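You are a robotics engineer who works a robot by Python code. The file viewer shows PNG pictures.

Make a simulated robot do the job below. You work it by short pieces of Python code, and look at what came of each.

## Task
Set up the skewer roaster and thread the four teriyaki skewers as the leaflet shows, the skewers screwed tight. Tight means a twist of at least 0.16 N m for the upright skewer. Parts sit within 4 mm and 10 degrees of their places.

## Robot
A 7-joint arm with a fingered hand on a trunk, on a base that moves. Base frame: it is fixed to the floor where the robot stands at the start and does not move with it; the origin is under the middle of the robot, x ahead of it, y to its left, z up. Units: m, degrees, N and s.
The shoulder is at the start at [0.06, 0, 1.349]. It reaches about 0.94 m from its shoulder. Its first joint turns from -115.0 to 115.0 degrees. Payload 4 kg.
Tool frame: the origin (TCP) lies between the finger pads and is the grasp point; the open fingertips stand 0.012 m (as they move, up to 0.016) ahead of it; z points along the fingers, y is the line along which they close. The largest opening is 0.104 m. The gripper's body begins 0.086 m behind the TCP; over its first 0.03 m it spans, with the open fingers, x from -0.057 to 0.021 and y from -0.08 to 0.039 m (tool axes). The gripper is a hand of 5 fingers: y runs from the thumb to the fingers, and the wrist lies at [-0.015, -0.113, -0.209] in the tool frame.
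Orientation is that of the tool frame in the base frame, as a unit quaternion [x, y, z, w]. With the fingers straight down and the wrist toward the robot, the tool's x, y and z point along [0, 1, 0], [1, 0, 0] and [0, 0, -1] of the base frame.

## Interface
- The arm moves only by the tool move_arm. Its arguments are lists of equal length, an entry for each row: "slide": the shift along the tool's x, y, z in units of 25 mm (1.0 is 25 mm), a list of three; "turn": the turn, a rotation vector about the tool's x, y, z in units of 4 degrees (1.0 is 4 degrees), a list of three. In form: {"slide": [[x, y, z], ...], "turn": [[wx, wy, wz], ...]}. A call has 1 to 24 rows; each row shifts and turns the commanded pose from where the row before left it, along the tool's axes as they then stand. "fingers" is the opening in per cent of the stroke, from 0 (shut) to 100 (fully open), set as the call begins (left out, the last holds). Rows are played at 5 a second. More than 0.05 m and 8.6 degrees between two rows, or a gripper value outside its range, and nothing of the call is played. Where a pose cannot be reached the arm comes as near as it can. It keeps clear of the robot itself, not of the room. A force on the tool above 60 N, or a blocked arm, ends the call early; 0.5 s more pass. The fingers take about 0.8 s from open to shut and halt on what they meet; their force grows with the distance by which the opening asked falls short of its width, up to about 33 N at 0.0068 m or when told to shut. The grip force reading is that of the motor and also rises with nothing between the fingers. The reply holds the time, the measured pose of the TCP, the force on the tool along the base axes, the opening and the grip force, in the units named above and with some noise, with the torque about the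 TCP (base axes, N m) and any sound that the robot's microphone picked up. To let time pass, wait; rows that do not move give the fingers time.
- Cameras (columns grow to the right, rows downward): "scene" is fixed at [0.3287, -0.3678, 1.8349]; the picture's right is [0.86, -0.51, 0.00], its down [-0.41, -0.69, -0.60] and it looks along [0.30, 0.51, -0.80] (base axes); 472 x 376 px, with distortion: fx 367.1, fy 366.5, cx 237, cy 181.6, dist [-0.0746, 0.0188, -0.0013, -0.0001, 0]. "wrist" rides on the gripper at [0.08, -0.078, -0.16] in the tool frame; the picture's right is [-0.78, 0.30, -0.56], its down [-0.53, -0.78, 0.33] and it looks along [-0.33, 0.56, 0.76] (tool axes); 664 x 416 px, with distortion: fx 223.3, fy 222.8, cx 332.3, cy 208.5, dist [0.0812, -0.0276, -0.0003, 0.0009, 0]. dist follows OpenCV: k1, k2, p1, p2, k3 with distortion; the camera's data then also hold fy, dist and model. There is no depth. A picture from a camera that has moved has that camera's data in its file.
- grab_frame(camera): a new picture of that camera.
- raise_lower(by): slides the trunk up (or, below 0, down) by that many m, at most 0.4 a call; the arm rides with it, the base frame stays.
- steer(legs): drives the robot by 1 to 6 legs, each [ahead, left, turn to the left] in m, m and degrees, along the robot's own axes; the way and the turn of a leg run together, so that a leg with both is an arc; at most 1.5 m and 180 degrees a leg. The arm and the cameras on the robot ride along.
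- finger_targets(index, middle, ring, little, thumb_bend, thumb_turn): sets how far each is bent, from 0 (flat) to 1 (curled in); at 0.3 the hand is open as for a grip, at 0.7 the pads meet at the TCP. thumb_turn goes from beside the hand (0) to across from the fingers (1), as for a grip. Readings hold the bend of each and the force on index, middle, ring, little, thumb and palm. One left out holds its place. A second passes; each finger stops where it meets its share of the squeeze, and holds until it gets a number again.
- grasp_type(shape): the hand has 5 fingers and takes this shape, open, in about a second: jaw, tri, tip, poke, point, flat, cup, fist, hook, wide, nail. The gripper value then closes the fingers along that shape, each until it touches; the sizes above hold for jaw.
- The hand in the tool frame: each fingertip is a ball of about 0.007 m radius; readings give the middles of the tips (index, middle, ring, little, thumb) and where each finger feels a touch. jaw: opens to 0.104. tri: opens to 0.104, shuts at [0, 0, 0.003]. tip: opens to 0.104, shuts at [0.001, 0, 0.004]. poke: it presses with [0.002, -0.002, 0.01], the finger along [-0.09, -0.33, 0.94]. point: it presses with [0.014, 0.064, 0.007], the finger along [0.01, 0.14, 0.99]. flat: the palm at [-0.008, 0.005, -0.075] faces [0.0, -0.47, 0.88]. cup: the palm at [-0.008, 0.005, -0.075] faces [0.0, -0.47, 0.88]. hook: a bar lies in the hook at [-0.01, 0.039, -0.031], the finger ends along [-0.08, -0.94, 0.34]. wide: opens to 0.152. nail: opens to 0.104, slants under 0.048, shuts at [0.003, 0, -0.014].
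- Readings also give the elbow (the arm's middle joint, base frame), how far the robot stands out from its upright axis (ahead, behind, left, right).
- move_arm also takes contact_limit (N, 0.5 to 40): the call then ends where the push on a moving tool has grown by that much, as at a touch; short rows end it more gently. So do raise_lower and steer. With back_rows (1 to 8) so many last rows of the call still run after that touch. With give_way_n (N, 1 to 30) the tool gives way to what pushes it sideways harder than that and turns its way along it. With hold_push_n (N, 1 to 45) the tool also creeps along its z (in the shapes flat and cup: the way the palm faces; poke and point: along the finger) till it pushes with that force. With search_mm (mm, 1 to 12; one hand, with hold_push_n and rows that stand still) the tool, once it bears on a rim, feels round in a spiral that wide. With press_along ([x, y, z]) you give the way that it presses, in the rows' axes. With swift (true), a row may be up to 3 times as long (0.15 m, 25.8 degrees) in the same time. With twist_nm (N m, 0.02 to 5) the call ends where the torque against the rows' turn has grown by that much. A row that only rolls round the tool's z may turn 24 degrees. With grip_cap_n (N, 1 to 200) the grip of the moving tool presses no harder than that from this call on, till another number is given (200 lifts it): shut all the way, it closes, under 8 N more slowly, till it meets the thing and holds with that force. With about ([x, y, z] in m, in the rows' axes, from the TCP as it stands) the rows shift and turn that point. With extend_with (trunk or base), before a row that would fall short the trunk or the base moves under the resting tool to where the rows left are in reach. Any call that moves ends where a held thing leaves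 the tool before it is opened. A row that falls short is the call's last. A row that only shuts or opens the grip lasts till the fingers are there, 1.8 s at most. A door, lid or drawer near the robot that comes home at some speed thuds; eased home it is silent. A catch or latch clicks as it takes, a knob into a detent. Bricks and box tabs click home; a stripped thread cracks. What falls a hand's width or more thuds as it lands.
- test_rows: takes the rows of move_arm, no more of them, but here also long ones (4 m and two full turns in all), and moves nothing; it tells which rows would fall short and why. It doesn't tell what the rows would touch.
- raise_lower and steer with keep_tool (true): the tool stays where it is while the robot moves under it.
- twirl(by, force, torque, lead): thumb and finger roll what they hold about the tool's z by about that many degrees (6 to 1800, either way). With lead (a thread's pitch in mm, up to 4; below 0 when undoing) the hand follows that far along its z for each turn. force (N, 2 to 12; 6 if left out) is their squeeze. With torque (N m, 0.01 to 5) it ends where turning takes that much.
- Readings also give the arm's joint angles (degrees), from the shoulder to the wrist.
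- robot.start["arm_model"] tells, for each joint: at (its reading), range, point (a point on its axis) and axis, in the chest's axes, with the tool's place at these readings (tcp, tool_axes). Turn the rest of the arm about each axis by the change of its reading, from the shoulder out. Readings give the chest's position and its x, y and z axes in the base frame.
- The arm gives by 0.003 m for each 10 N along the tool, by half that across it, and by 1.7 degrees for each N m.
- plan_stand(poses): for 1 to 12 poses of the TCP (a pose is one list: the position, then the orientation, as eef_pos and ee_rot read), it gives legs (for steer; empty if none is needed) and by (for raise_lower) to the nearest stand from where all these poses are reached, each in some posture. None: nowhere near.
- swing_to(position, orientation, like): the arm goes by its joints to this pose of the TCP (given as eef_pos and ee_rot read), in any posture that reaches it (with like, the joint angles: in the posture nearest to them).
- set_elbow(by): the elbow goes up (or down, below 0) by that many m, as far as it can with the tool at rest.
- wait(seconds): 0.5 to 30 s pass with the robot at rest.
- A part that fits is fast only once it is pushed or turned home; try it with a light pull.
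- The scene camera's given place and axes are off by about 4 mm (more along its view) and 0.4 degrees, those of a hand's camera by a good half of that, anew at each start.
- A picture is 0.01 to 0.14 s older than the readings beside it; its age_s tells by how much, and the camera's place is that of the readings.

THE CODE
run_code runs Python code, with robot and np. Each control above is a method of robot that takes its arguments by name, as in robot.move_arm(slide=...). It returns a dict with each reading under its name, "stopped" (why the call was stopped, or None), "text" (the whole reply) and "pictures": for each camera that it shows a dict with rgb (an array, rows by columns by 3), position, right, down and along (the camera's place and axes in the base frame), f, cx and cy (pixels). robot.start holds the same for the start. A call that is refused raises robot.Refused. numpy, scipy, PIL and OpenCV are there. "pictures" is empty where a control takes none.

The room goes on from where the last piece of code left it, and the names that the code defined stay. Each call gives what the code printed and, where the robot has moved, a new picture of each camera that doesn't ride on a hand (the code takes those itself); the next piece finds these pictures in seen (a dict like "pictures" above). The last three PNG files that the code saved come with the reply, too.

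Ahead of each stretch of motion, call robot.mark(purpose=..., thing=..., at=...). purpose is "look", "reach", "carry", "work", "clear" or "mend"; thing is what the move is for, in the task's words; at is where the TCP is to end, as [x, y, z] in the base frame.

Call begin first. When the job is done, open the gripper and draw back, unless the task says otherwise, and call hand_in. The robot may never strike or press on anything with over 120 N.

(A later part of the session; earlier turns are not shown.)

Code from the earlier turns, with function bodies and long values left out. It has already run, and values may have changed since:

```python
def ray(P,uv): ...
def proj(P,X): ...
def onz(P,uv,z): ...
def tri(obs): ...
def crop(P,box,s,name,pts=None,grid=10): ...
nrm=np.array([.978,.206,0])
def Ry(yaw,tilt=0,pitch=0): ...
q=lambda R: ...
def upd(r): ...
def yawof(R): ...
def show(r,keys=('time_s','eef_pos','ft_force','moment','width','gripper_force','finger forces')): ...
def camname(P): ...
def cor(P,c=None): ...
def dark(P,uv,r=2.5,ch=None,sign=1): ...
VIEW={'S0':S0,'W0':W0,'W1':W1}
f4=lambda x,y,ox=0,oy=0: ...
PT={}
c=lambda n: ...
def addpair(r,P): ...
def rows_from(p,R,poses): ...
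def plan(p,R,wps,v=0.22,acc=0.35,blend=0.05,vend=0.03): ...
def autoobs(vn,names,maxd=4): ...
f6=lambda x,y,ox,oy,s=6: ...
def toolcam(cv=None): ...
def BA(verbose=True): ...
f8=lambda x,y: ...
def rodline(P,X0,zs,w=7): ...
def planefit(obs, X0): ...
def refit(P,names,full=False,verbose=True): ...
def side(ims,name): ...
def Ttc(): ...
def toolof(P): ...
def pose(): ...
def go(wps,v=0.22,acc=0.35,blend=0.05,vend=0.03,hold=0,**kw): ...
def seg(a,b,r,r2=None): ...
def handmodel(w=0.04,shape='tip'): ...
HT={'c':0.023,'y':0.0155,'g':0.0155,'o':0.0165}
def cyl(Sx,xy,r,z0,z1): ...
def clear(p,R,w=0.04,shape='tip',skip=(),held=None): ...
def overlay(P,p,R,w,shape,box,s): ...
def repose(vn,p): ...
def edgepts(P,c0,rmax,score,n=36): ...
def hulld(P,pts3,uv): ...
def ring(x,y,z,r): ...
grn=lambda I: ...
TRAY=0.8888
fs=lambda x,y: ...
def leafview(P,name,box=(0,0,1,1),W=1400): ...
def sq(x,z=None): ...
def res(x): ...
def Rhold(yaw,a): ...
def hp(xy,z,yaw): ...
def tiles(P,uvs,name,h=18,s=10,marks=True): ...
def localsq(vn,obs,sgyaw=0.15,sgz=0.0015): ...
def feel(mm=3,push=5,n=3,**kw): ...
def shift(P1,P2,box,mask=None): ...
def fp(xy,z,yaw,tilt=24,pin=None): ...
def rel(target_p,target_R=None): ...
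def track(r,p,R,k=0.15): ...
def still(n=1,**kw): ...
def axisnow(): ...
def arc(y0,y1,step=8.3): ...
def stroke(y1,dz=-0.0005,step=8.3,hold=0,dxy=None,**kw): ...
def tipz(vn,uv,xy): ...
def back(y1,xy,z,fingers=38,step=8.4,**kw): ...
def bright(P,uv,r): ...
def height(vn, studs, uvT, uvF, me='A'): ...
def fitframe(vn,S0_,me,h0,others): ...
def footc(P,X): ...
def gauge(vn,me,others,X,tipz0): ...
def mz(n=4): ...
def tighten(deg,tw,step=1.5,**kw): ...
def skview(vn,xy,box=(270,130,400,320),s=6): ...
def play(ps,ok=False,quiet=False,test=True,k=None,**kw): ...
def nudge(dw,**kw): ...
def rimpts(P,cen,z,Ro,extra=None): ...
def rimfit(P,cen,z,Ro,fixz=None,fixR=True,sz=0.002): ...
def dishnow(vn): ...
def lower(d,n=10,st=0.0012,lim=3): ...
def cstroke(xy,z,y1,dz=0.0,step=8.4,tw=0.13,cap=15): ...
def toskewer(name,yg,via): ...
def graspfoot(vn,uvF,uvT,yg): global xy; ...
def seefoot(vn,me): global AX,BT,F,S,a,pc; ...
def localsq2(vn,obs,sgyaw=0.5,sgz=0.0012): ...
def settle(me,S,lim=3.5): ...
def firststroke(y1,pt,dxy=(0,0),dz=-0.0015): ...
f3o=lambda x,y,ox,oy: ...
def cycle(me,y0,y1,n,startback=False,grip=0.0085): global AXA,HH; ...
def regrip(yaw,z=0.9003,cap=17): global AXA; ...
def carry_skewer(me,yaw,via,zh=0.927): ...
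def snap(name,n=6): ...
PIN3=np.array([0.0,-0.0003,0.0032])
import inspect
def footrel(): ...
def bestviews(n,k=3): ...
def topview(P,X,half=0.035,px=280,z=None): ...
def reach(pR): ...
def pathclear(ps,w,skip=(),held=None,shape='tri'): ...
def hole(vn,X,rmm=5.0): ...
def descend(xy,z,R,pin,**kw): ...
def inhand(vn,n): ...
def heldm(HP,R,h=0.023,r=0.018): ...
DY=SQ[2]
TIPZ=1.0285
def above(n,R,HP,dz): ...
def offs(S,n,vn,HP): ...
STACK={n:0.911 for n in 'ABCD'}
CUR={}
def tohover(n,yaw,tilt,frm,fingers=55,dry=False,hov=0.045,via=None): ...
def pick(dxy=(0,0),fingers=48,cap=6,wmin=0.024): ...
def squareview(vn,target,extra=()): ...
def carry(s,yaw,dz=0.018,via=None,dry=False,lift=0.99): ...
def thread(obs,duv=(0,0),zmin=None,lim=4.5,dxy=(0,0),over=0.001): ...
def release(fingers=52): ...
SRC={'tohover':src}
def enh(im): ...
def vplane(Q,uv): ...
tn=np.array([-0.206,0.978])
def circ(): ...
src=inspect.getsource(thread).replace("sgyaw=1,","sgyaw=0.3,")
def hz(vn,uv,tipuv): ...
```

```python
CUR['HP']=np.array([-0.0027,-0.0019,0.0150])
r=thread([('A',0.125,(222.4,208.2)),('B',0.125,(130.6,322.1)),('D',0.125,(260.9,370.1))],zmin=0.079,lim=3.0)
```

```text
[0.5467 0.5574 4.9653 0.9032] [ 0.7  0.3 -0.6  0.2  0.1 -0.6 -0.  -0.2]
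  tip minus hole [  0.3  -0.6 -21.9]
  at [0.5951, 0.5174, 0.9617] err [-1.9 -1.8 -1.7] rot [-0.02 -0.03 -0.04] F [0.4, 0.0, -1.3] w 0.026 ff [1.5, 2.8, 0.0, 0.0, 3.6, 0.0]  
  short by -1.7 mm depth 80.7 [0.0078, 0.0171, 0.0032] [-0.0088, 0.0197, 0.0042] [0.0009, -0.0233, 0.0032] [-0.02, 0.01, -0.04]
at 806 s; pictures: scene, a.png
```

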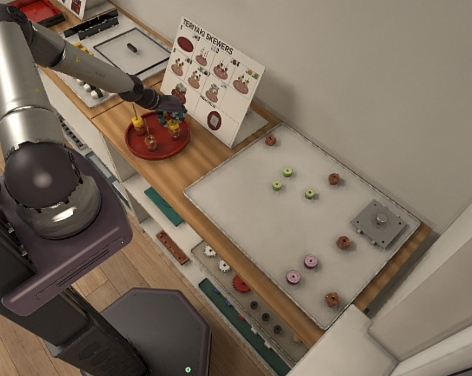

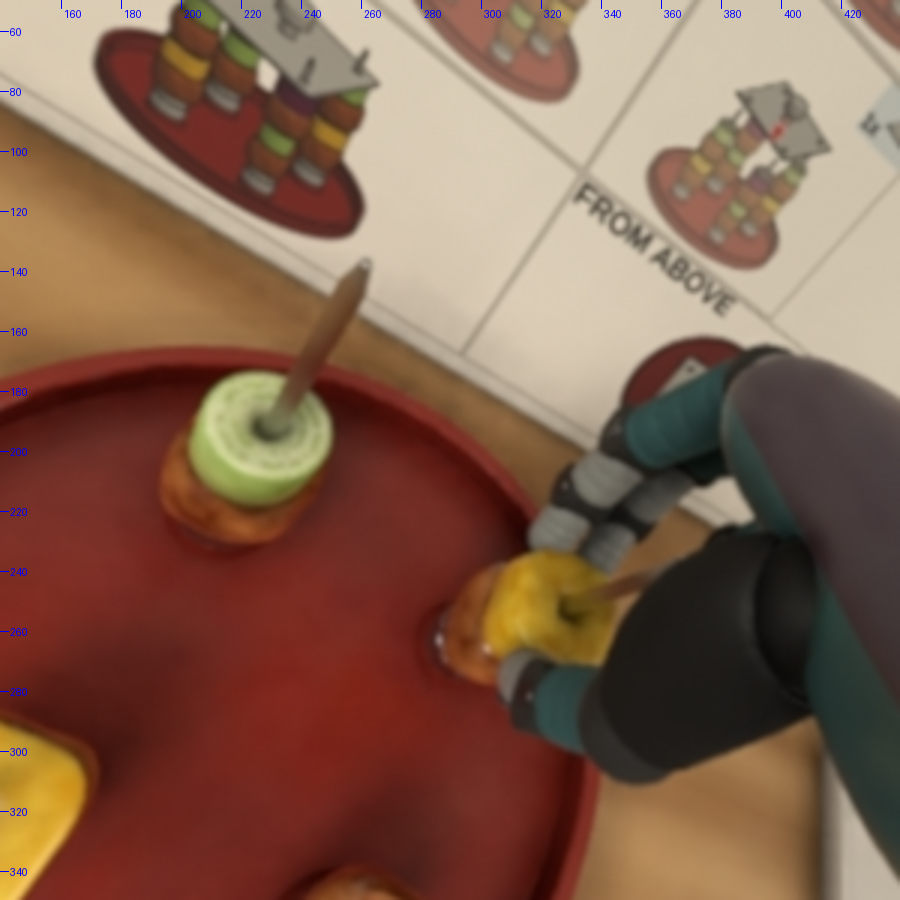

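```python
print('A leek top',hz('Uy2',(229.3,191.8),(261.2,137.5)))
release(50)
tohover('g3',5,0,'C',fingers=48)
```

```text
A leek top (np.float64(0.958), np.float64(0.92), array([0.5861, 0.6044, 1.0285]))
  released; w 0.0523 None [] {'A': 0.9495, 'B': 0.9495, 'C': 0.9495, 'D': 0.934}
17 clear [(31, 'D'), (35, 'D'), (36, 'g2')] at grip [(5, 'g2'), (45, 'g4')]
  at [0.7856, 0.1539, 0.9451] err [ 1.9 -0.2 -1.9] rot [0.32 0.18 0.27] F [0.7, -0.6, -0.5] w 0.0496 ff [0.1, 0.0, 0.0, 0.0, 0.0, 0.1]  
(273, 229) (array([303.2565, 257.1431]), array([0.7852, 0.1544, 0.9031])) [0.7834 0.1541 0.9031]
at 811 s; pictures: scene, c.png, a.png
```

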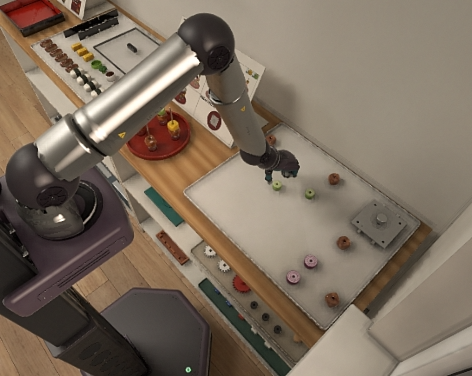

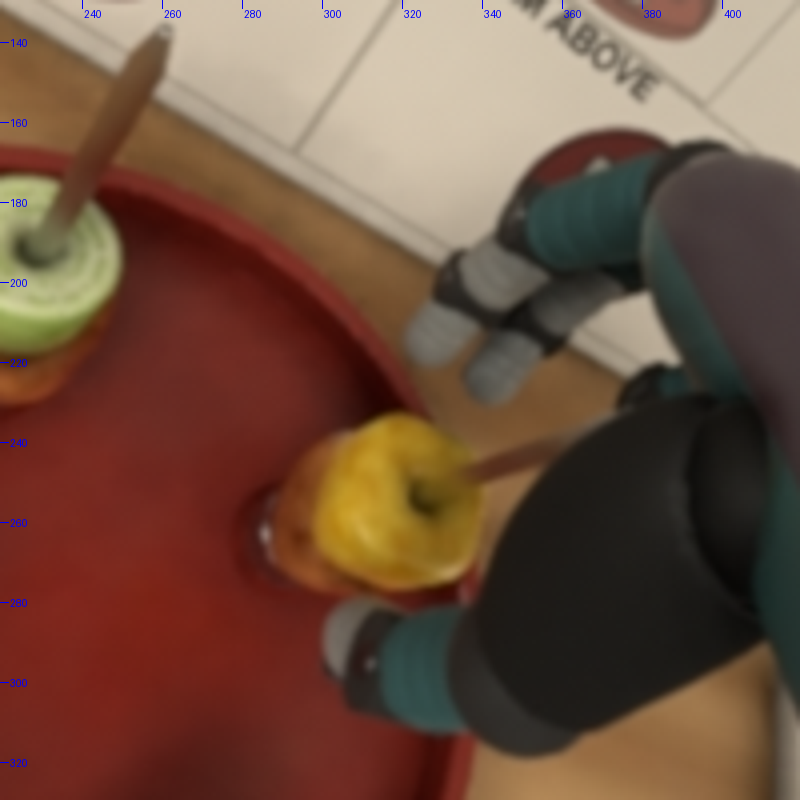

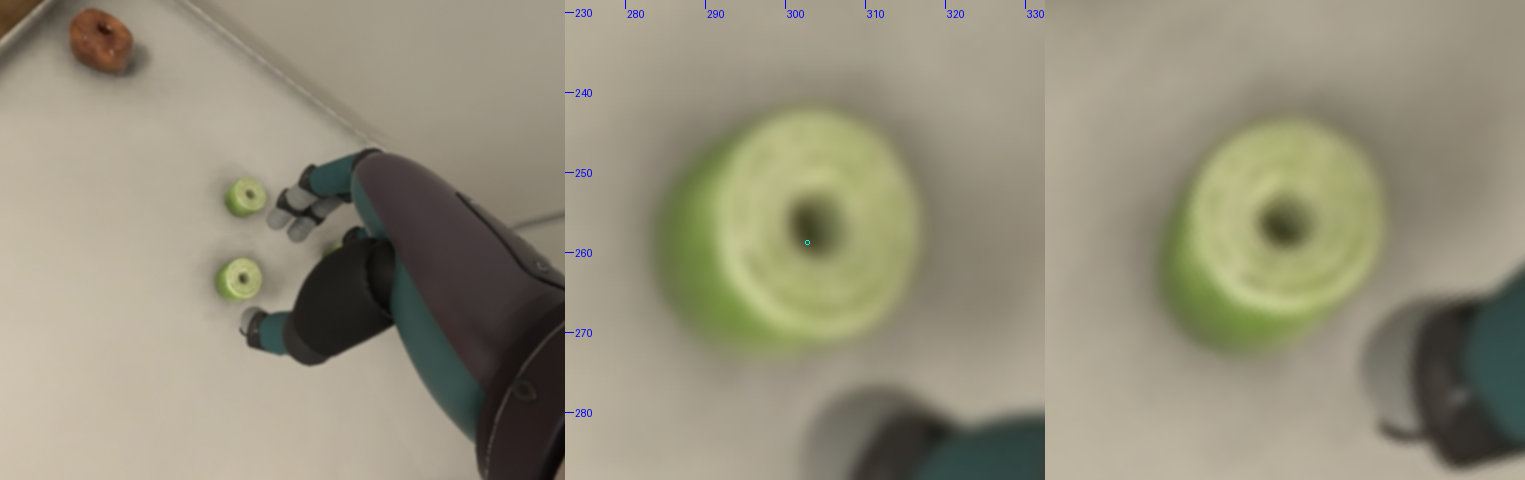

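```python
for k in ('g2','g3','g4'): PT[k]=np.r_[PT[k][:2],0.9052]
HT.update(g=0.018,c=0.026,y=0.017,o=0.017)
for k in 'ABC': STACK[k]=0.9565
STACK['D']=0.939
print([(y,clear(*fp(PT['g3'][:2],TRAY+0.010,y,0,PIN3),0.043,'tri',skip=('g3',))[0]) for y in (5,-5,-15,-25)])
CUR['R']=Ry(-15,0)
pick(fingers=41,wmin=0.017);print(circ())
carry('D',-5);print(circ())
```

```text
[(5, (6, 'g2')), (-5, (10, 'g2')), (-15, (15, 'g2')), (-25, (21, 'g2'))]
  at [0.7861, 0.1554, 0.9013] err [ 1.   0.8 -1. ] rot [ 0.21 -0.27  0.05] F [0.0, 0.3, 0.2] w 0.0428 ff [0.1, 0.1, 0.0, 0.1, 0.0, 0.0]  
  at [0.786, 0.1553, 0.9012] err [ 0.7  0.5 -0.9] rot [ 0.   -0.19  0.04] F [0.18, 0.35, 0.03] w 0.0213 ff [1.7, 3.1, 0.0, 0.0, 4.7, 0.0]  
  tips [0.0085, 0.0161, 0.0034] [-0.0078, 0.0177, 0.0044] [0.0003, -0.02, 0.0029] [[0.0051, 0.0119, 0.0036], [-0.0079, 0.0118, 0.004], None, None, [0.0003, -0.0141, 0.0031]]
  hole px [328.3 250.5] top [-0.0002 -0.0021 -0.004 ] at pinch height [-0.0002 -0.0022  0.0032] finger mid y -0.0016 pinch above tray 0.0092
  HP [ 0.0001 -0.0017  0.0124]
(array([-0.0014, -0.0006]), np.float64(0.01943303428384374))
16 clear [(15, 'D'), (17, 'D'), (20, 'g2'), (30, 'D')]
  at [0.5075, 0.5074, 1.0555] err [-0.6  0.3 -3.4] rot [-0.18 -0.32 -0.35] F [-0.6, -0.1, -0.7] w 0.0199 ff [1.8, 3.4, 0.0, 0.0, 5.1, 0.1]  
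  tips [0.0093, 0.0152, 0.0035] [-0.0095, 0.0168, 0.0038] [0.0003, -0.02, 0.0029]
(236, 126) (197, 210) (314, 168) (299, 244) 
[('A', 0.125, (248.3, 138.0)), ('B', 0.125, (208.9, 221.6)), ('C', 0.125, (326.2, 180.1)), ('D', 0.125, (310.6, 255.8))]
(array([-0.0015, -0.0008]), np.float64(0.01930478648611215))
at 818 s; pictures: scene, a.png, b.png
```

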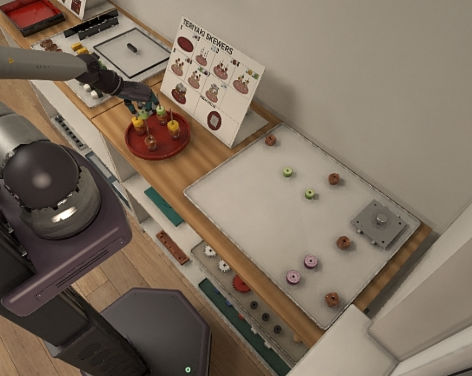

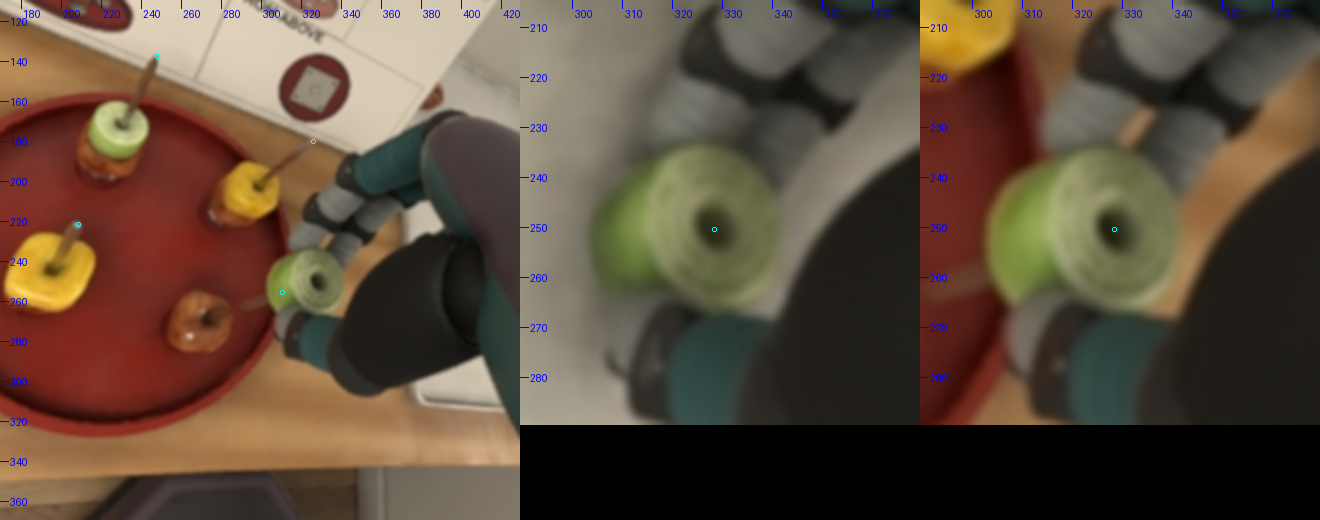

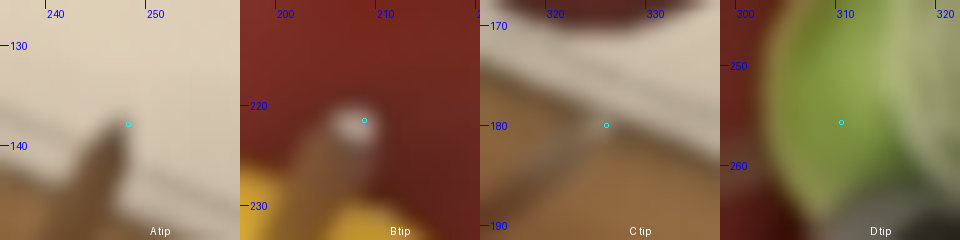

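```python
CUR['HP']=np.array([-0.0009,-0.0013,0.0124])
r=thread([('A',0.125,(247.6,137.8)),('B',0.125,(208.1,222.0)),('C',0.125,(325.6,180.0))],zmin=0.077,lim=3.0)
```

```text
[0.5467 0.5563 5.0877 0.9036] [-0.1  0.4 -0.1 -0.3  0.3 -0.   0.4  0.1]
  tip minus hole [ -0.2   1.1 -14.5]
  at [0.5084, 0.5081, 0.965] err [ 0.9 -0.3 -0. ] rot [-0.13 -0.01 -0.11] F [-0.5, -0.5, -0.5] w 0.0199 ff [1.9, 3.5, 0.0, 0.0, 5.3, 0.0]  
  short by -0.0 mm depth 77.0 [0.0093, 0.0152, 0.0035] [-0.0095, 0.0168, 0.0038] [0.0003, -0.02, 0.0029] [-0.01, -0.01, -0.06]
at 822 s; pictures: scene, a.png
```

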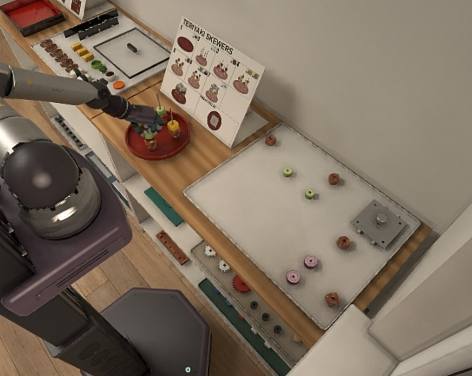

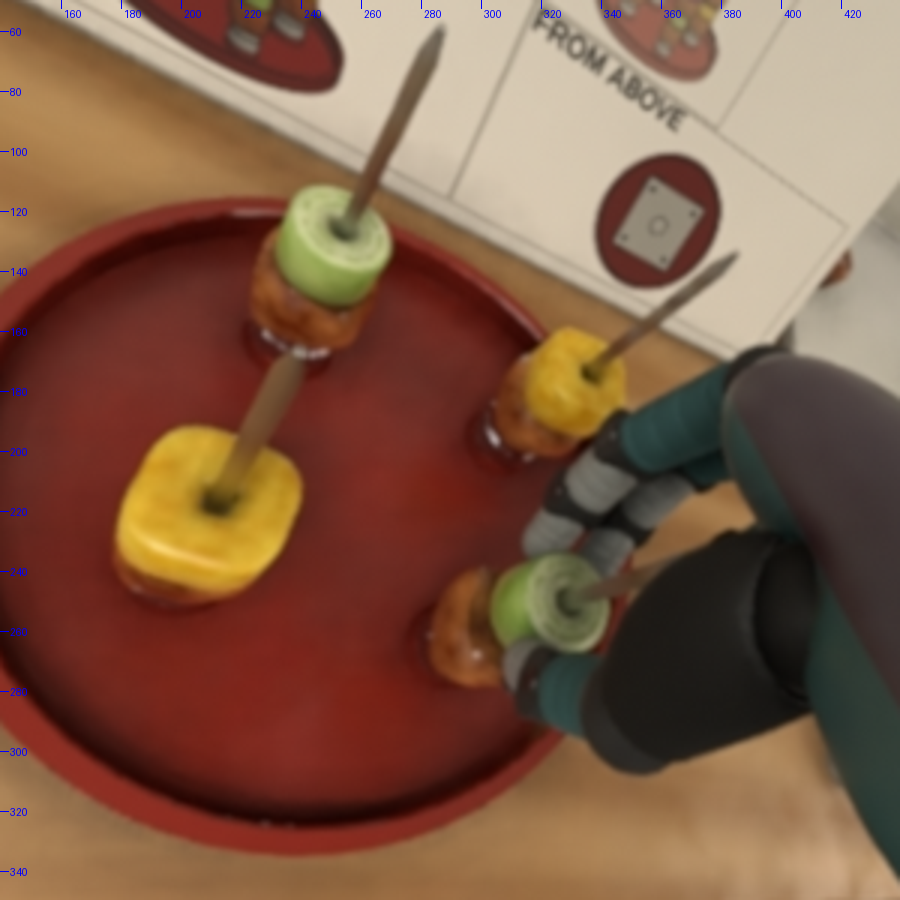

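```python
print('A',hz('Ug3',(254,126.8),(286.3,58.8)),'C',hz('Ug3',(336.5,174.7),(385,134.8)),'B',hz('Ug3',(212,216.8),(238.5,166)))
release(46)
for n in ('c1','c4','c7','c8'):
    print(n,[(y,)+min(clear(*fp(PT[n][:2],TRAY+z,y,0,PIN3),0.052,'tri',skip=(n,))[0] for z in (0.013,0.058,0.11)) for y in range(-85,100,15)])
```

```text
A (np.float64(0.958), np.float64(0.11), array([0.5864, 0.6048, 1.0285])) C (np.float64(0.9584), np.float64(1.4), array([0.5936, 0.5163, 1.0285])) B (np.float64(0.9526), np.float64(0.72), array([0.4987, 0.5974, 1.0285]))
  released; w 0.0472 None [] {'A': 0.9565, 'B': 0.9565, 'C': 0.9565, 'D': 0.957}
c1 [(-85, -46, 'leaflet'), (-70, -42, 'leaflet'), (-55, -25, 'leaflet'), (-40, -26, 'leaflet'), (-25, -25, 'leaflet'), (-10, 1, 'leaflet'), (5, 24, 'leaflet'), (20, 43, 'leaflet'), (35, 47, 'leaflet'), (50, 42, 'leaflet'), (65, 36, 'leaflet'), (80, 32, 'leaflet'), (95, 27, 'leaflet')]
c4 [(-85, -20, 'wallB'), (-70, 3, 'wallB'), (-55, 30, 'wallB'), (-40, 54, 'g4'), (-25, 45, 'g4'), (-10, 40, 'g4'), (5, 38, 'g4'), (20, 41, 'g4'), (35, 44, 'wallB'), (50, 38, 'wallB'), (65, 35, 'wallB'), (80, 37, 'wallB'), (95, 42, 'wallB')]
c7 [(-85, 52, 'plate'), (-70, 43, 'plate'), (-55, 34, 'plate'), (-40, 27, 'plate'), (-25, 22, 'plate'), (-10, 20, 'plate'), (5, 20, 'plate'), (20, 21, 'plate'), (35, 24, 'plate'), (50, 23, 'wallR'), (65, 5, 'wallR'), (80, -6, 'wallR'), (95, -9, 'wallR')]
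c8 [(-85, 3, 'sill'), (-70, -3, 'sill'), (-55, -10, 'sill'), (-40, -8, 'sill'), (-25, -6, 'sill'), (-10, -6, 'sill'), (5, -11, 'sill'), (20, -13, 'sill'), (35, -24, 'sill'), (50, -31, 'sill'), (65, -32, 'wallR'), (80, -84, 'wallR'), (95, -94, 'wallR')]
at 824 s; pictures: scene, c.png
```

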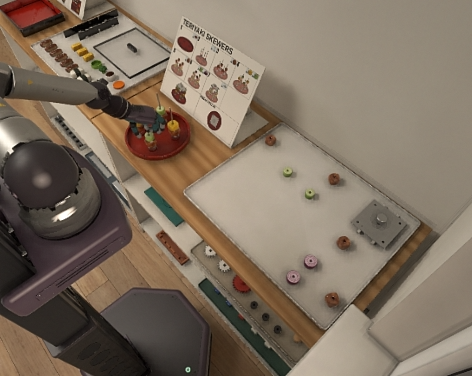

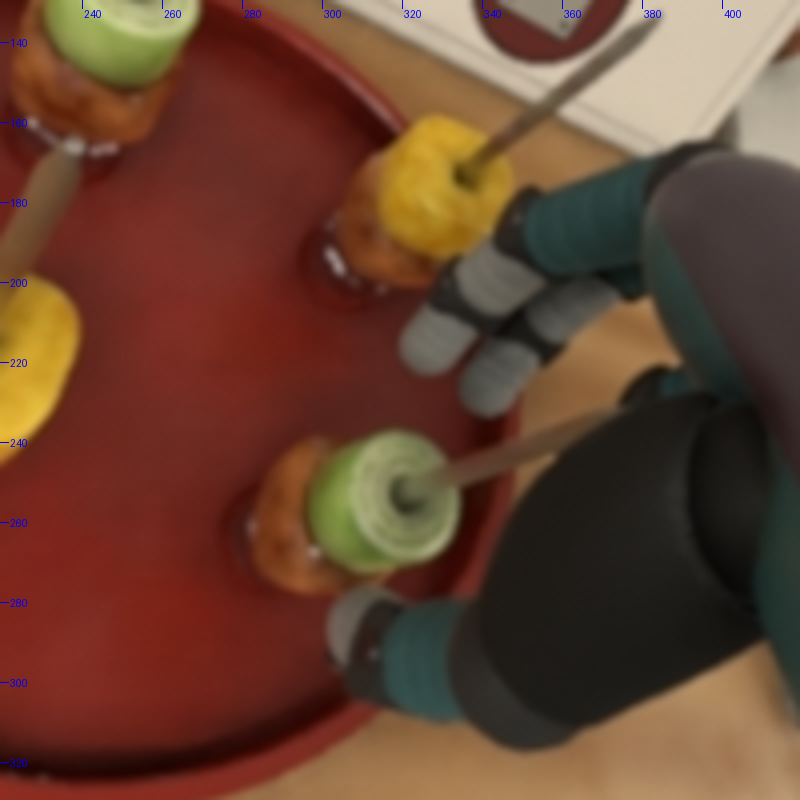

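```python
cs=np.array([0.685,-0.276]);ims=[]
for vn,box in (('Hc6',(380,0,664,200)),('F1',(400,0,664,200))):
    P=VIEW[vn];Q=c(vn)
    pts=[proj(Q,np.r_[cs-nrm[:2]*d,z])[0] for d in (0,0.05,0.1) for z in (1.023,1.0,0.98)]+[proj(Q,np.r_[cs-tn*0.05,z])[0] for z in (1.023,1.0)]
    ims.append(crop(P,box,3,None,pts,grid=20))
side(ims,'a.png')
crop(VIEW['S9'],(280,250,472,376),6,'b.png',[proj(c('S9'),np.r_[cs-nrm[:2]*d,1.023])[0] for d in (0,0.05,0.1)]+[proj(c('S9'),np.r_[cs-tn*0.05,1.023])[0]],grid=20)
```

```text
at 824 s; pictures: a.png, b.png
```

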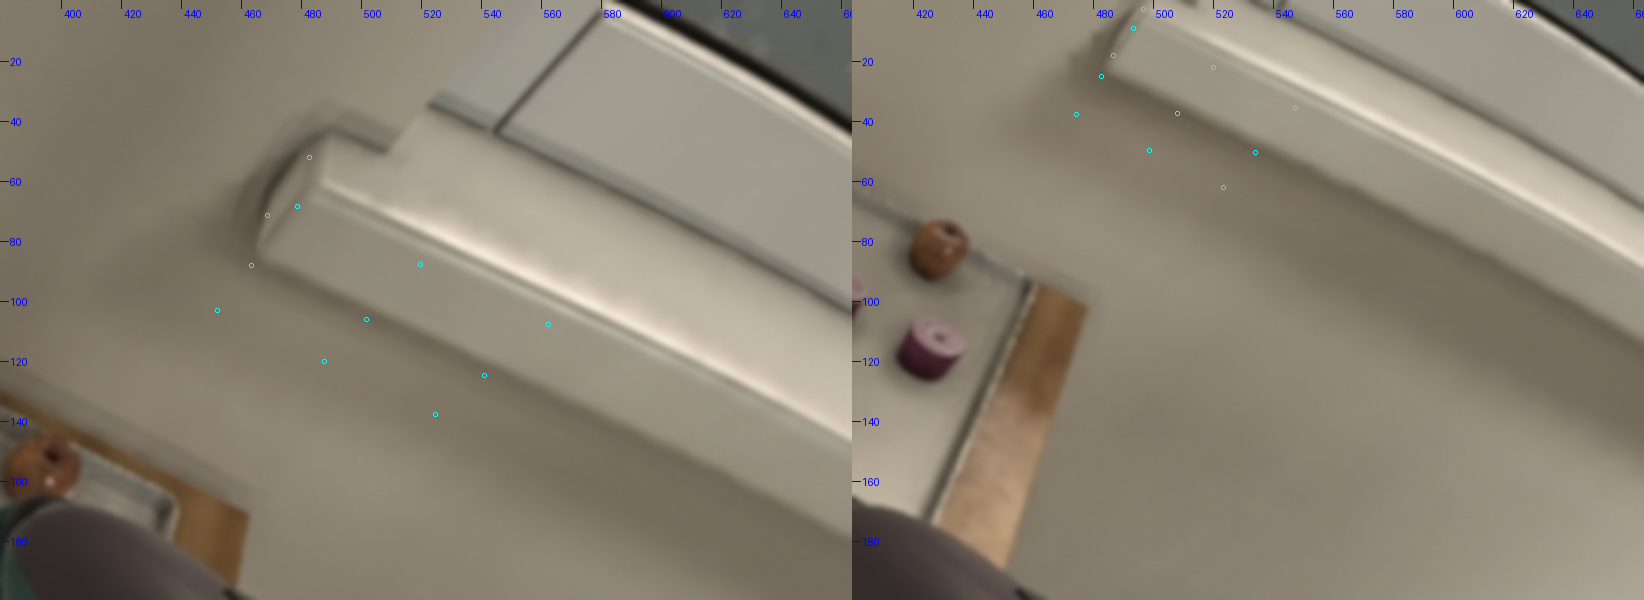

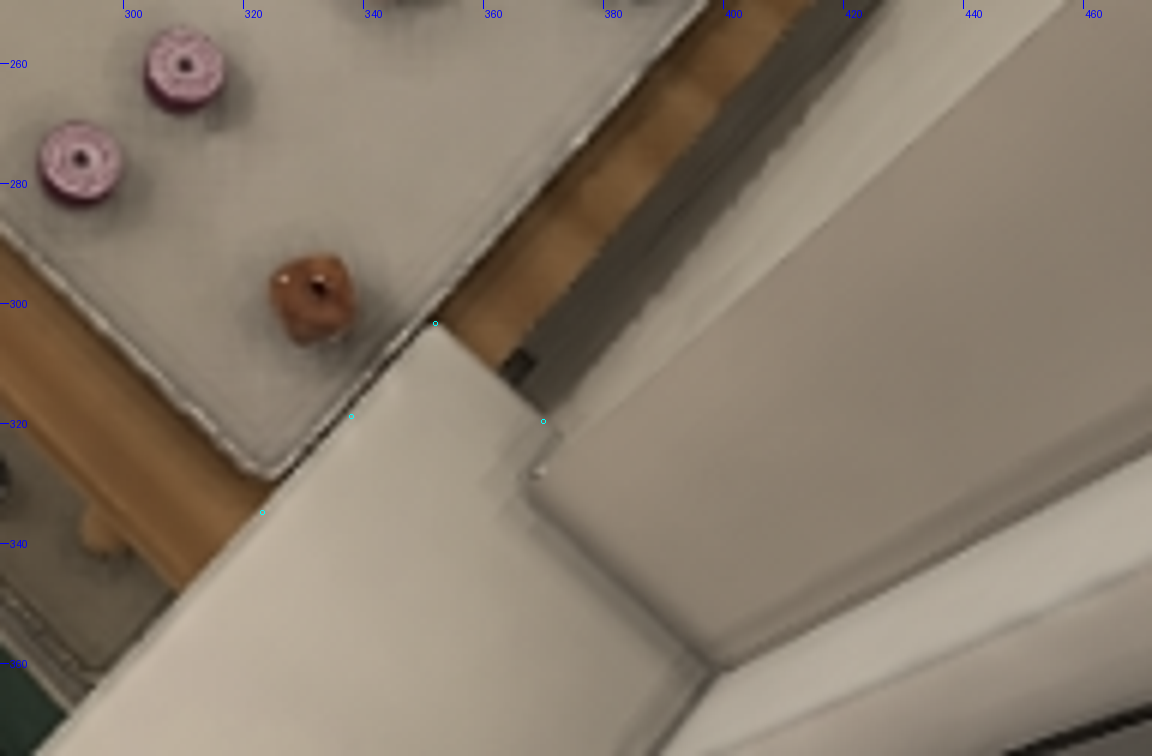

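```python
T,e=tri([(c('S9'),(352,302.5)),(c('Hc6'),(487.5,60.5))]);print('top',T,e)
B_,e=tri([(c('F1'),(484.5,22.5)),(c('Hc6'),(466,83.5))]);print('bottom',B_,e)
o,d=ray(c('Hc6'),(466,83.5));t=(T[:2]-o[:2])@d[:2]/(d[:2]@d[:2]);print(o+t*d)
SILL=T[:2].copy();SZ=(0.995,T[2]+0.002)
src=SRC['clear'].replace("ds=(Sx[:,:2]-np.array([0.685,-0.276]))@np.array([-0.206,0.978]);dx=(Sx[:,:2]-np.array([0.685,-0.276]))@nrm[:2]","ds=(Sx[:,:2]-SILL)@tn;dx=(Sx[:,:2]-SILL)@nrm[:2]").replace("Sx[:,2]-1.023","np.maximum(Sx[:,2]-SZ[1],SZ[0]-Sx[:,2])").replace("(ds+0.02-Sx[:,3]+np.where(dx<0,0.06,0))","(Sx[:,:2]@tn+0.46-Sx[:,3])")
exec(src);SRC['clear']=src
for tilt,pitch in ((0,0),(22,0),(0,8),(0,-8),(22,8),(22,-8),(-12,0)):
    out=[]
    for y in range(-145,30,15):
        R=Ry(y,tilt,pitch);g=np.r_[PT['c8'][:2],TRAY+0.013]-R@PIN3
        out.append((y,)+min(clear(g+[0,0,z],R,0.05,'tri',skip=('c8',))[0] for z in (0,0.015,0.03)))
    print(tilt,pitch,Ry(0,tilt,pitch)[:,2].round(2),' '.join('%d:%d%s'%(a,b,c_[:2]) for a,b,c_ in out))
```

```text
top [ 0.6823 -0.2753  1.0326] [0.00018023185039989258, 0.00018023185039998265]
bottom [ 0.6863 -0.2838  1.0022] [9.3657832417029e-05, 9.365783241693996e-05]
[ 0.6859 -0.2751  1.0054]
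0 0 [ 0.  0. -1.] -145:14si -130:7si -115:8si -100:6si -85:7si -70:-3si -55:-12si -40:-7si -25:-5si -10:-7si 5:-12si 20:-16si
22 0 [ 0.    0.37 -0.93] -145:32si -130:22si -115:14si -100:7si -85:5si -70:-3si -55:-11si -40:-14si -25:-16si -10:-35si 5:-39si 20:-59wa
0 8 [-0.14  0.   -0.99] -145:9si -130:2si -115:2si -100:1si -85:-3si -70:-13si -55:-13si -40:-8si -25:-6si -10:-7si 5:-6si 20:-13si
0 -8 [ 0.14  0.   -0.99] -145:16si -130:11si -115:12si -100:11si -85:12si -70:5si -55:-5si -40:-7si -25:-5si -10:-6si 5:-11si 20:-23si
22 8 [-0.14  0.37 -0.92] -145:30si -130:20si -115:10si -100:2si -85:-3si -70:-11si -55:-14si -40:-16si -25:-26si -10:-38si 5:-39wa 20:-60wa
22 -8 [ 0.14  0.37 -0.92] -145:33si -130:24si -115:16si -100:11si -85:10si -70:5si -55:-7si -40:-13si -25:-15si -10:-30si 5:-46si 20:-57wa
-12 0 [ 0.   -0.21 -0.98] -145:-8wa -130:6si -115:7si -100:11si -85:7si -70:-2si -55:1si -40:8si -25:11si -10:14si 5:11si 20:5si
at 824 s; pictures: none, as the robot has not moved
```

```python
tohover('c1',20,0,'D',fingers=54,via=(0.79,0.27,1.05))
```

```text
18 clear [(27, 'C'), (27, 'C'), (28, 'c1')] at grip [(43, 'leaflet'), (74, 'wallB')]
  at [0.8719, 0.3259, 0.9495] err [-0.4  0.3 -0.5] rot [0.   0.   0.04] F [-0.1, 0.0, 0.3] w 0.0544 ff [0.0, 0.1, 0.1, 0.1, 0.0, 0.0]  
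(274, 227) (array([304.9702, 258.0989]), array([0.8718, 0.3244, 0.9085])) [0.872  0.3255 0.9085]
at 828 s; pictures: scene, a.png
```

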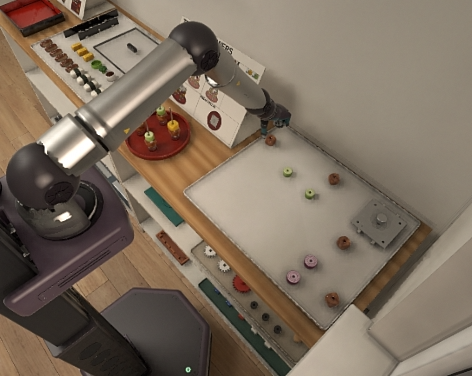

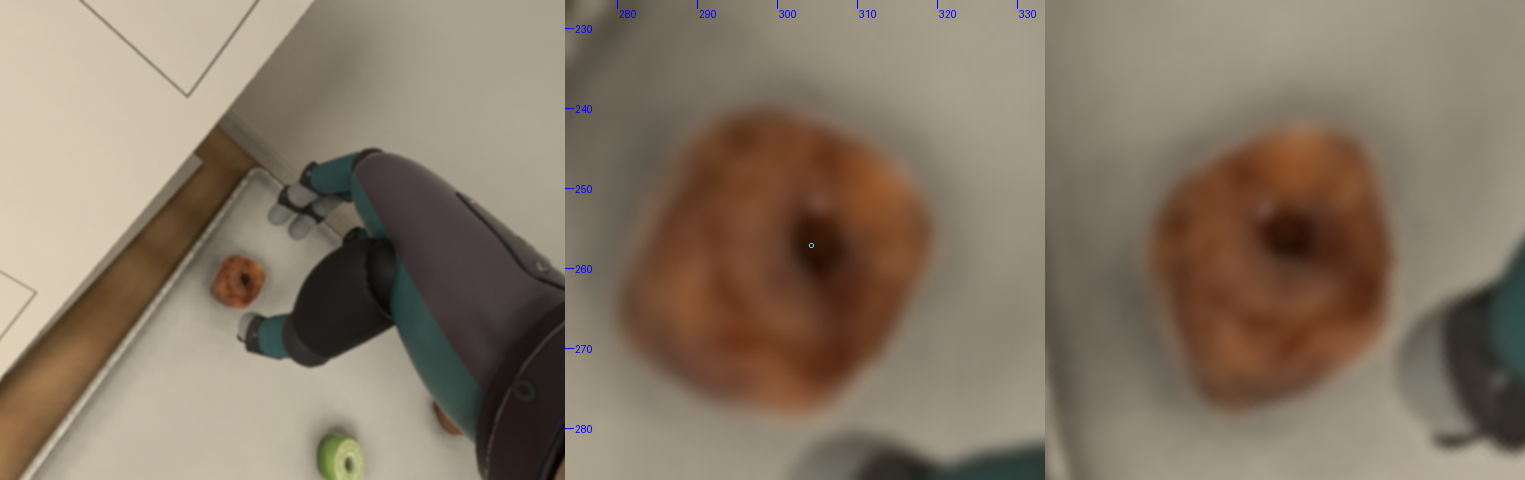

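```python
PT['c1'][2]=0.9105
pick(fingers=48);print(circ())
carry('A',DY,via=(0.72,0.33,1.085));print(circ())
```

```text
at [0.8724, 0.3267, 0.9061] err [-0.   1.2  1. ] rot [0.   0.   0.04] F [-0.3, 0.4, 0.0] w 0.0502 ff [0.0, 0.1, 0.0, 0.1, 0.1, 0.1]  
  at [0.8725, 0.3266, 0.9063] err [0.1 0.8 1. ] rot [0.   0.   0.03] F [0.02, 0.07, -0.14] w 0.0298 ff [1.4, 2.4, 0.1, 0.0, 3.6, 0.0]  
  tips [0.0083, 0.019, 0.0046] [-0.0094, 0.022, 0.0038] [-0.0003, -0.0229, 0.0032] [[0.0059, 0.0135, 0.0039], [-0.007, 0.0169, 0.0044], None, None, [-0.0018, -0.018, 0.0029]]
  hole px [331.8 252.3] top [-0.0038 -0.002  -0.0042] at pinch height [-0.0038 -0.002   0.0032] finger mid y -0.0012 pinch above tray 0.0143
  HP [-0.0035 -0.0014  0.0175]
(array([-0.0041, -0.0003]), np.float64(0.02292011325857362))
17 clear [(18, 'A'), (20, 'A'), (33, 'A'), (34, 'C')]
  at [0.5887, 0.6064, 1.0642] err [-0.3 -1.5  0.2] rot [-0.25  0.07  0.07] F [-0.6, 0.0, -0.3] w 0.0281 ff [2.1, 3.8, 0.0, 0.1, 5.5, 0.1]  
  tips [0.0084, 0.0181, 0.0041] [-0.0072, 0.0203, 0.0043] [-0.0003, -0.0229, 0.0032]
(296, 246) (251, 358) (362, 284) 
[('A', 0.125, (307.8, 257.9)), ('B', 0.125, (263.4, 369.7)), ('C', 0.125, (373.7, 295.7))]
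(array([-0.0023, -0.0011]), np.float64(0.02192594751737442))
at 835 s; pictures: scene, a.png, b.png
```

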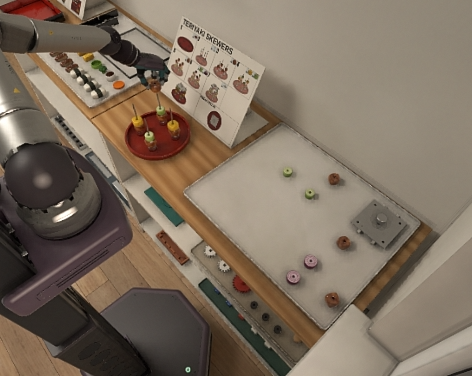

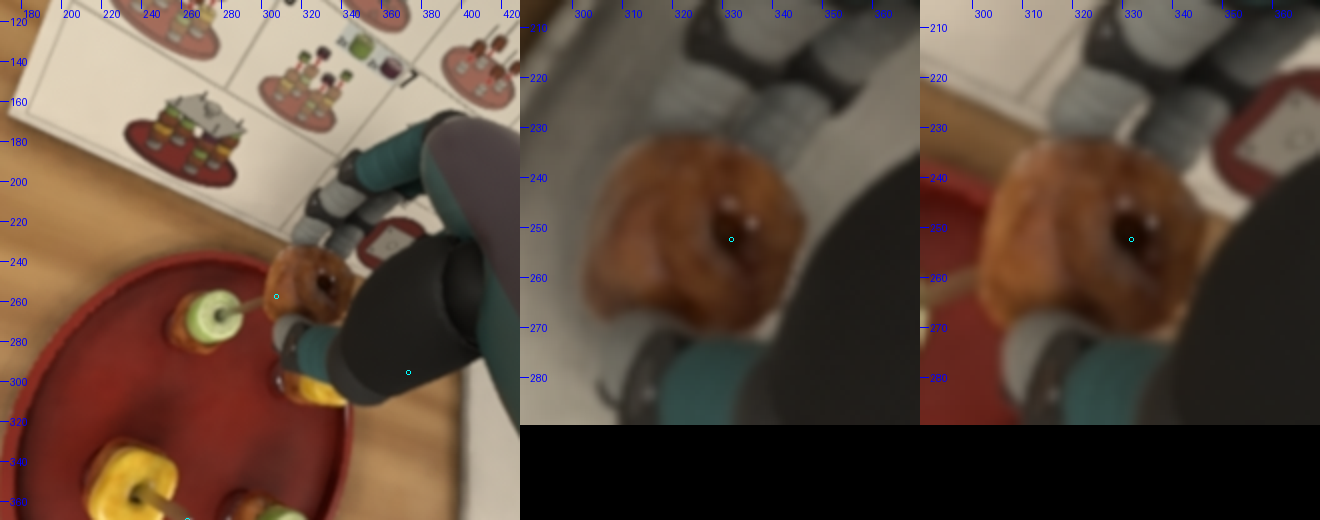

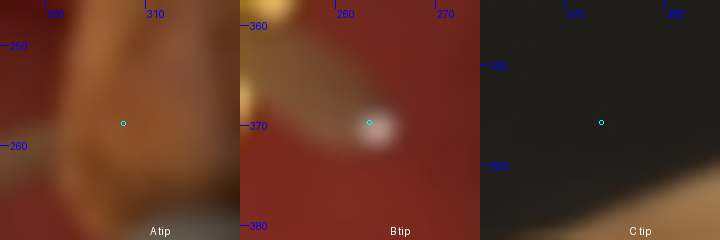

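```python
CUR['HP']=np.array([-0.0031,-0.0011,0.0175])
u=dark(VIEW['Tc1'],(279.3,267.2),5);print(u)
r=thread([('B',0.125,(264.2,370.4)),('A',0.0545,tuple(u+[0.3,0]))],zmin=0.081,lim=3.5,over=0.004)
```

```text
[278.8601 267.6286]
[0.5472 0.5554 5.3974 0.903 ] [-0.9 -0.   1.5 -0.   1.4 -0.3]
  tip minus hole [ -0.3   1.1 -18.7]
  at [0.588, 0.6088, 0.9766] err [-0.4  0.9  7.1] rot [-0.07  0.02  0.02] F [-0.5, -1.3, -0.5] w 0.0286 ff [2.6, 4.6, 0.0, 0.0, 5.1, 0.0] stopped in row 18: the force on the tool changed by as much as was asked; the commanded pose now lies on the row's line, as far along as the tool got 
  short by 7.1 mm depth 68.9 [0.0084, 0.0181, 0.0041] [-0.0082, 0.0217, 0.0049] [-0.0003, -0.0229, 0.0032] [-0.02, -0.03, -0.02]
at 839 s; pictures: scene, a.png
```

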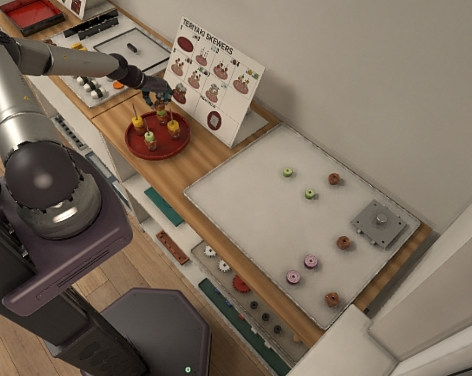

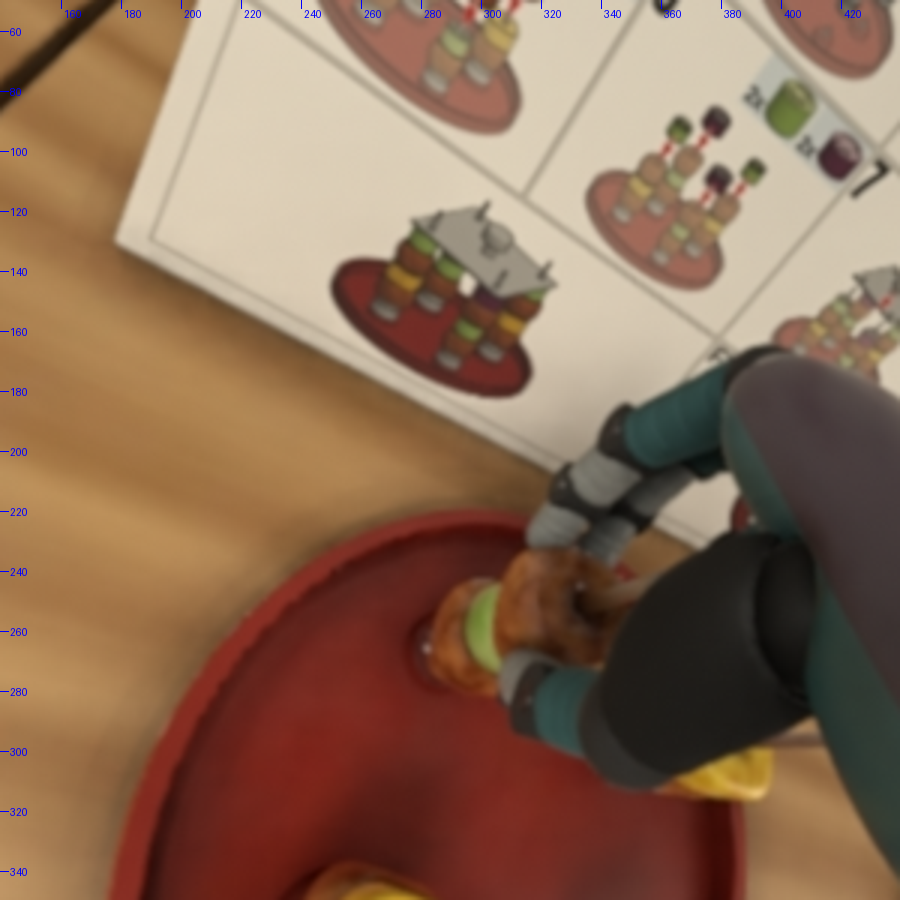

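```python
for k in 'ABCD': STACK[k]=0.958
release(52)
tohover('c4',-35,0,'A',fingers=54,via=(0.86,0.13,1.06))
```

```text
released; w 0.054 None [] {'A': 0.984, 'B': 0.958, 'C': 0.958, 'D': 0.958}
23 clear [(28, 'c4'), (31, 'B'), (33, 'c4')] at grip [(51, 'g4'), (54, 'wallB')]
  at [0.9533, 0.0814, 0.9453] err [-1.3  0.6 -4.7] rot [ 0.41 -0.04  0.03] F [-0.3, 0.2, 0.0] w 0.0549 ff [0.1, 0.0, 0.1, 0.0, 0.0, 0.0]  
(277, 225) (array([306.723 , 254.1533]), array([0.9551, 0.0812, 0.9096])) [0.9543 0.081  0.9096]
at 847 s; pictures: scene, c.png, a.png
```

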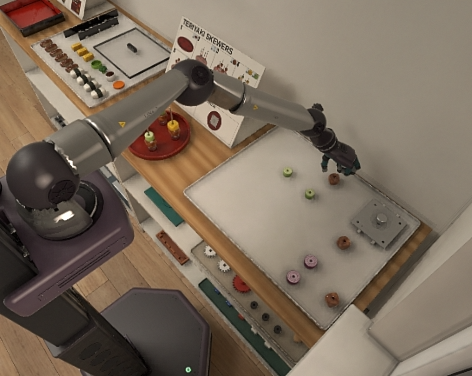

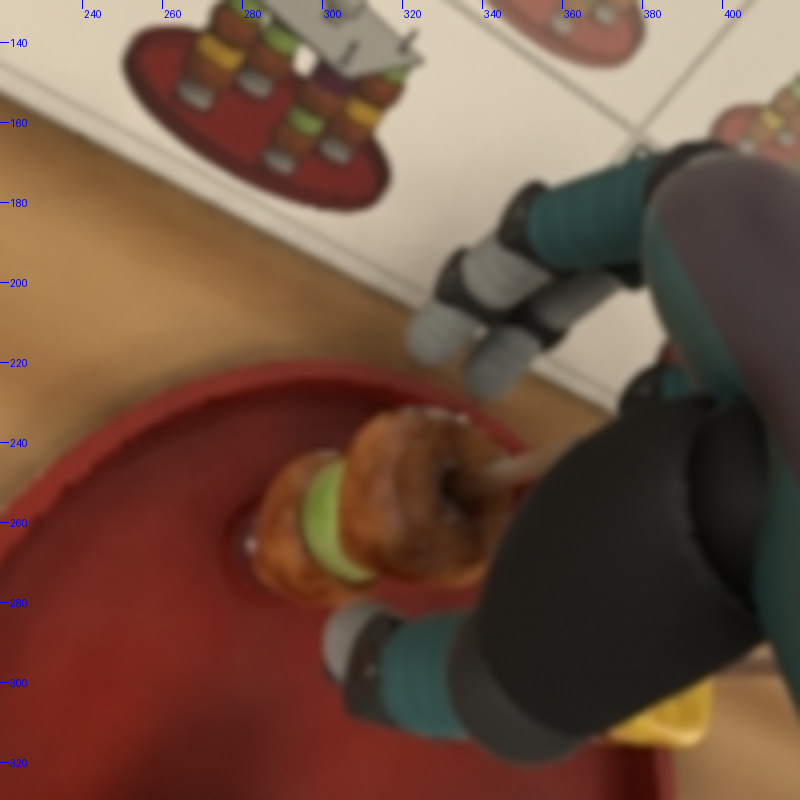

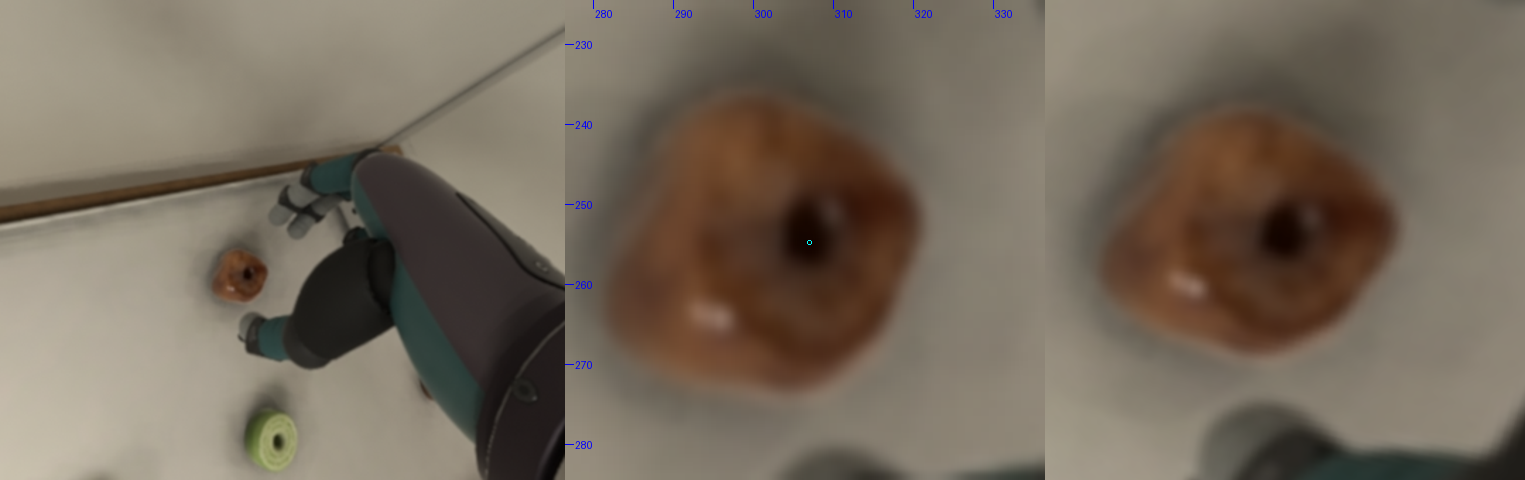

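```python
PT['c4'][2]=0.9105
pick(dxy=-0.001*CUR['R'][:2,0],fingers=48);print(circ())
carry('C',DY,via=(0.76,0.26,1.08));print(circ())
```

```text
at [0.9581, 0.0821, 0.9064] err [2.6 2.2 0.7] rot [0.46 0.11 0.03] F [-0.4, -0.4, -0.2] w 0.0494 ff [0.0, 0.0, 0.0, 0.0, 0.0, 0.0]  
  at [0.9581, 0.0821, 0.9065] err [2.  1.8 0.6] rot [ 0.31 -0.07  0.02] F [0.07, -0.11, 0.09] w 0.0317 ff [0.7, 2.7, 0.0, 0.0, 3.3, 0.1]  
  tips [0.0093, 0.0206, 0.0037] [-0.0087, 0.0209, 0.0042] [0.0013, -0.0234, 0.0027] [[0.0053, 0.0158, 0.0036], [-0.0082, 0.0155, 0.0043], None, None, [-0.0015, -0.0182, 0.0033]]
  hole px [330.3 250.2] top [-0.0019 -0.001  -0.004 ] at pinch height [-0.002  -0.001   0.0032] finger mid y -0.0013 pinch above tray 0.0145
  HP [-0.0017 -0.0012  0.0177]
(array([-0.0001, -0.0004]), np.float64(0.02301306731748402))
19 clear [(19, 'C'), (20, 'C'), (34, 'C'), (56, 'wallB')]
  at [0.5957, 0.5176, 1.0641] err [-1.   0.7 -0.1] rot [-0.33  0.15 -0.26] F [-0.1, -0.8, 0.2] w 0.0296 ff [1.8, 3.7, 0.0, 0.0, 5.1, 0.1]  
  tips [0.0078, 0.0196, 0.0046] [-0.0087, 0.0209, 0.0042] [0.0001, -0.0239, 0.0033]
(209, 197) (120, 315) (297, 245) (253, 357) 
[('A', 0.125, (220.6, 208.8)), ('B', 0.125, (132.0, 327.1)), ('C', 0.125, (308.6, 257.3)), ('D', 0.125, (265.1, 368.7))]
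(array([-0.0021, -0.0011]), np.float64(0.022934915440793284))
at 854 s; pictures: scene, a.png, b.png
```

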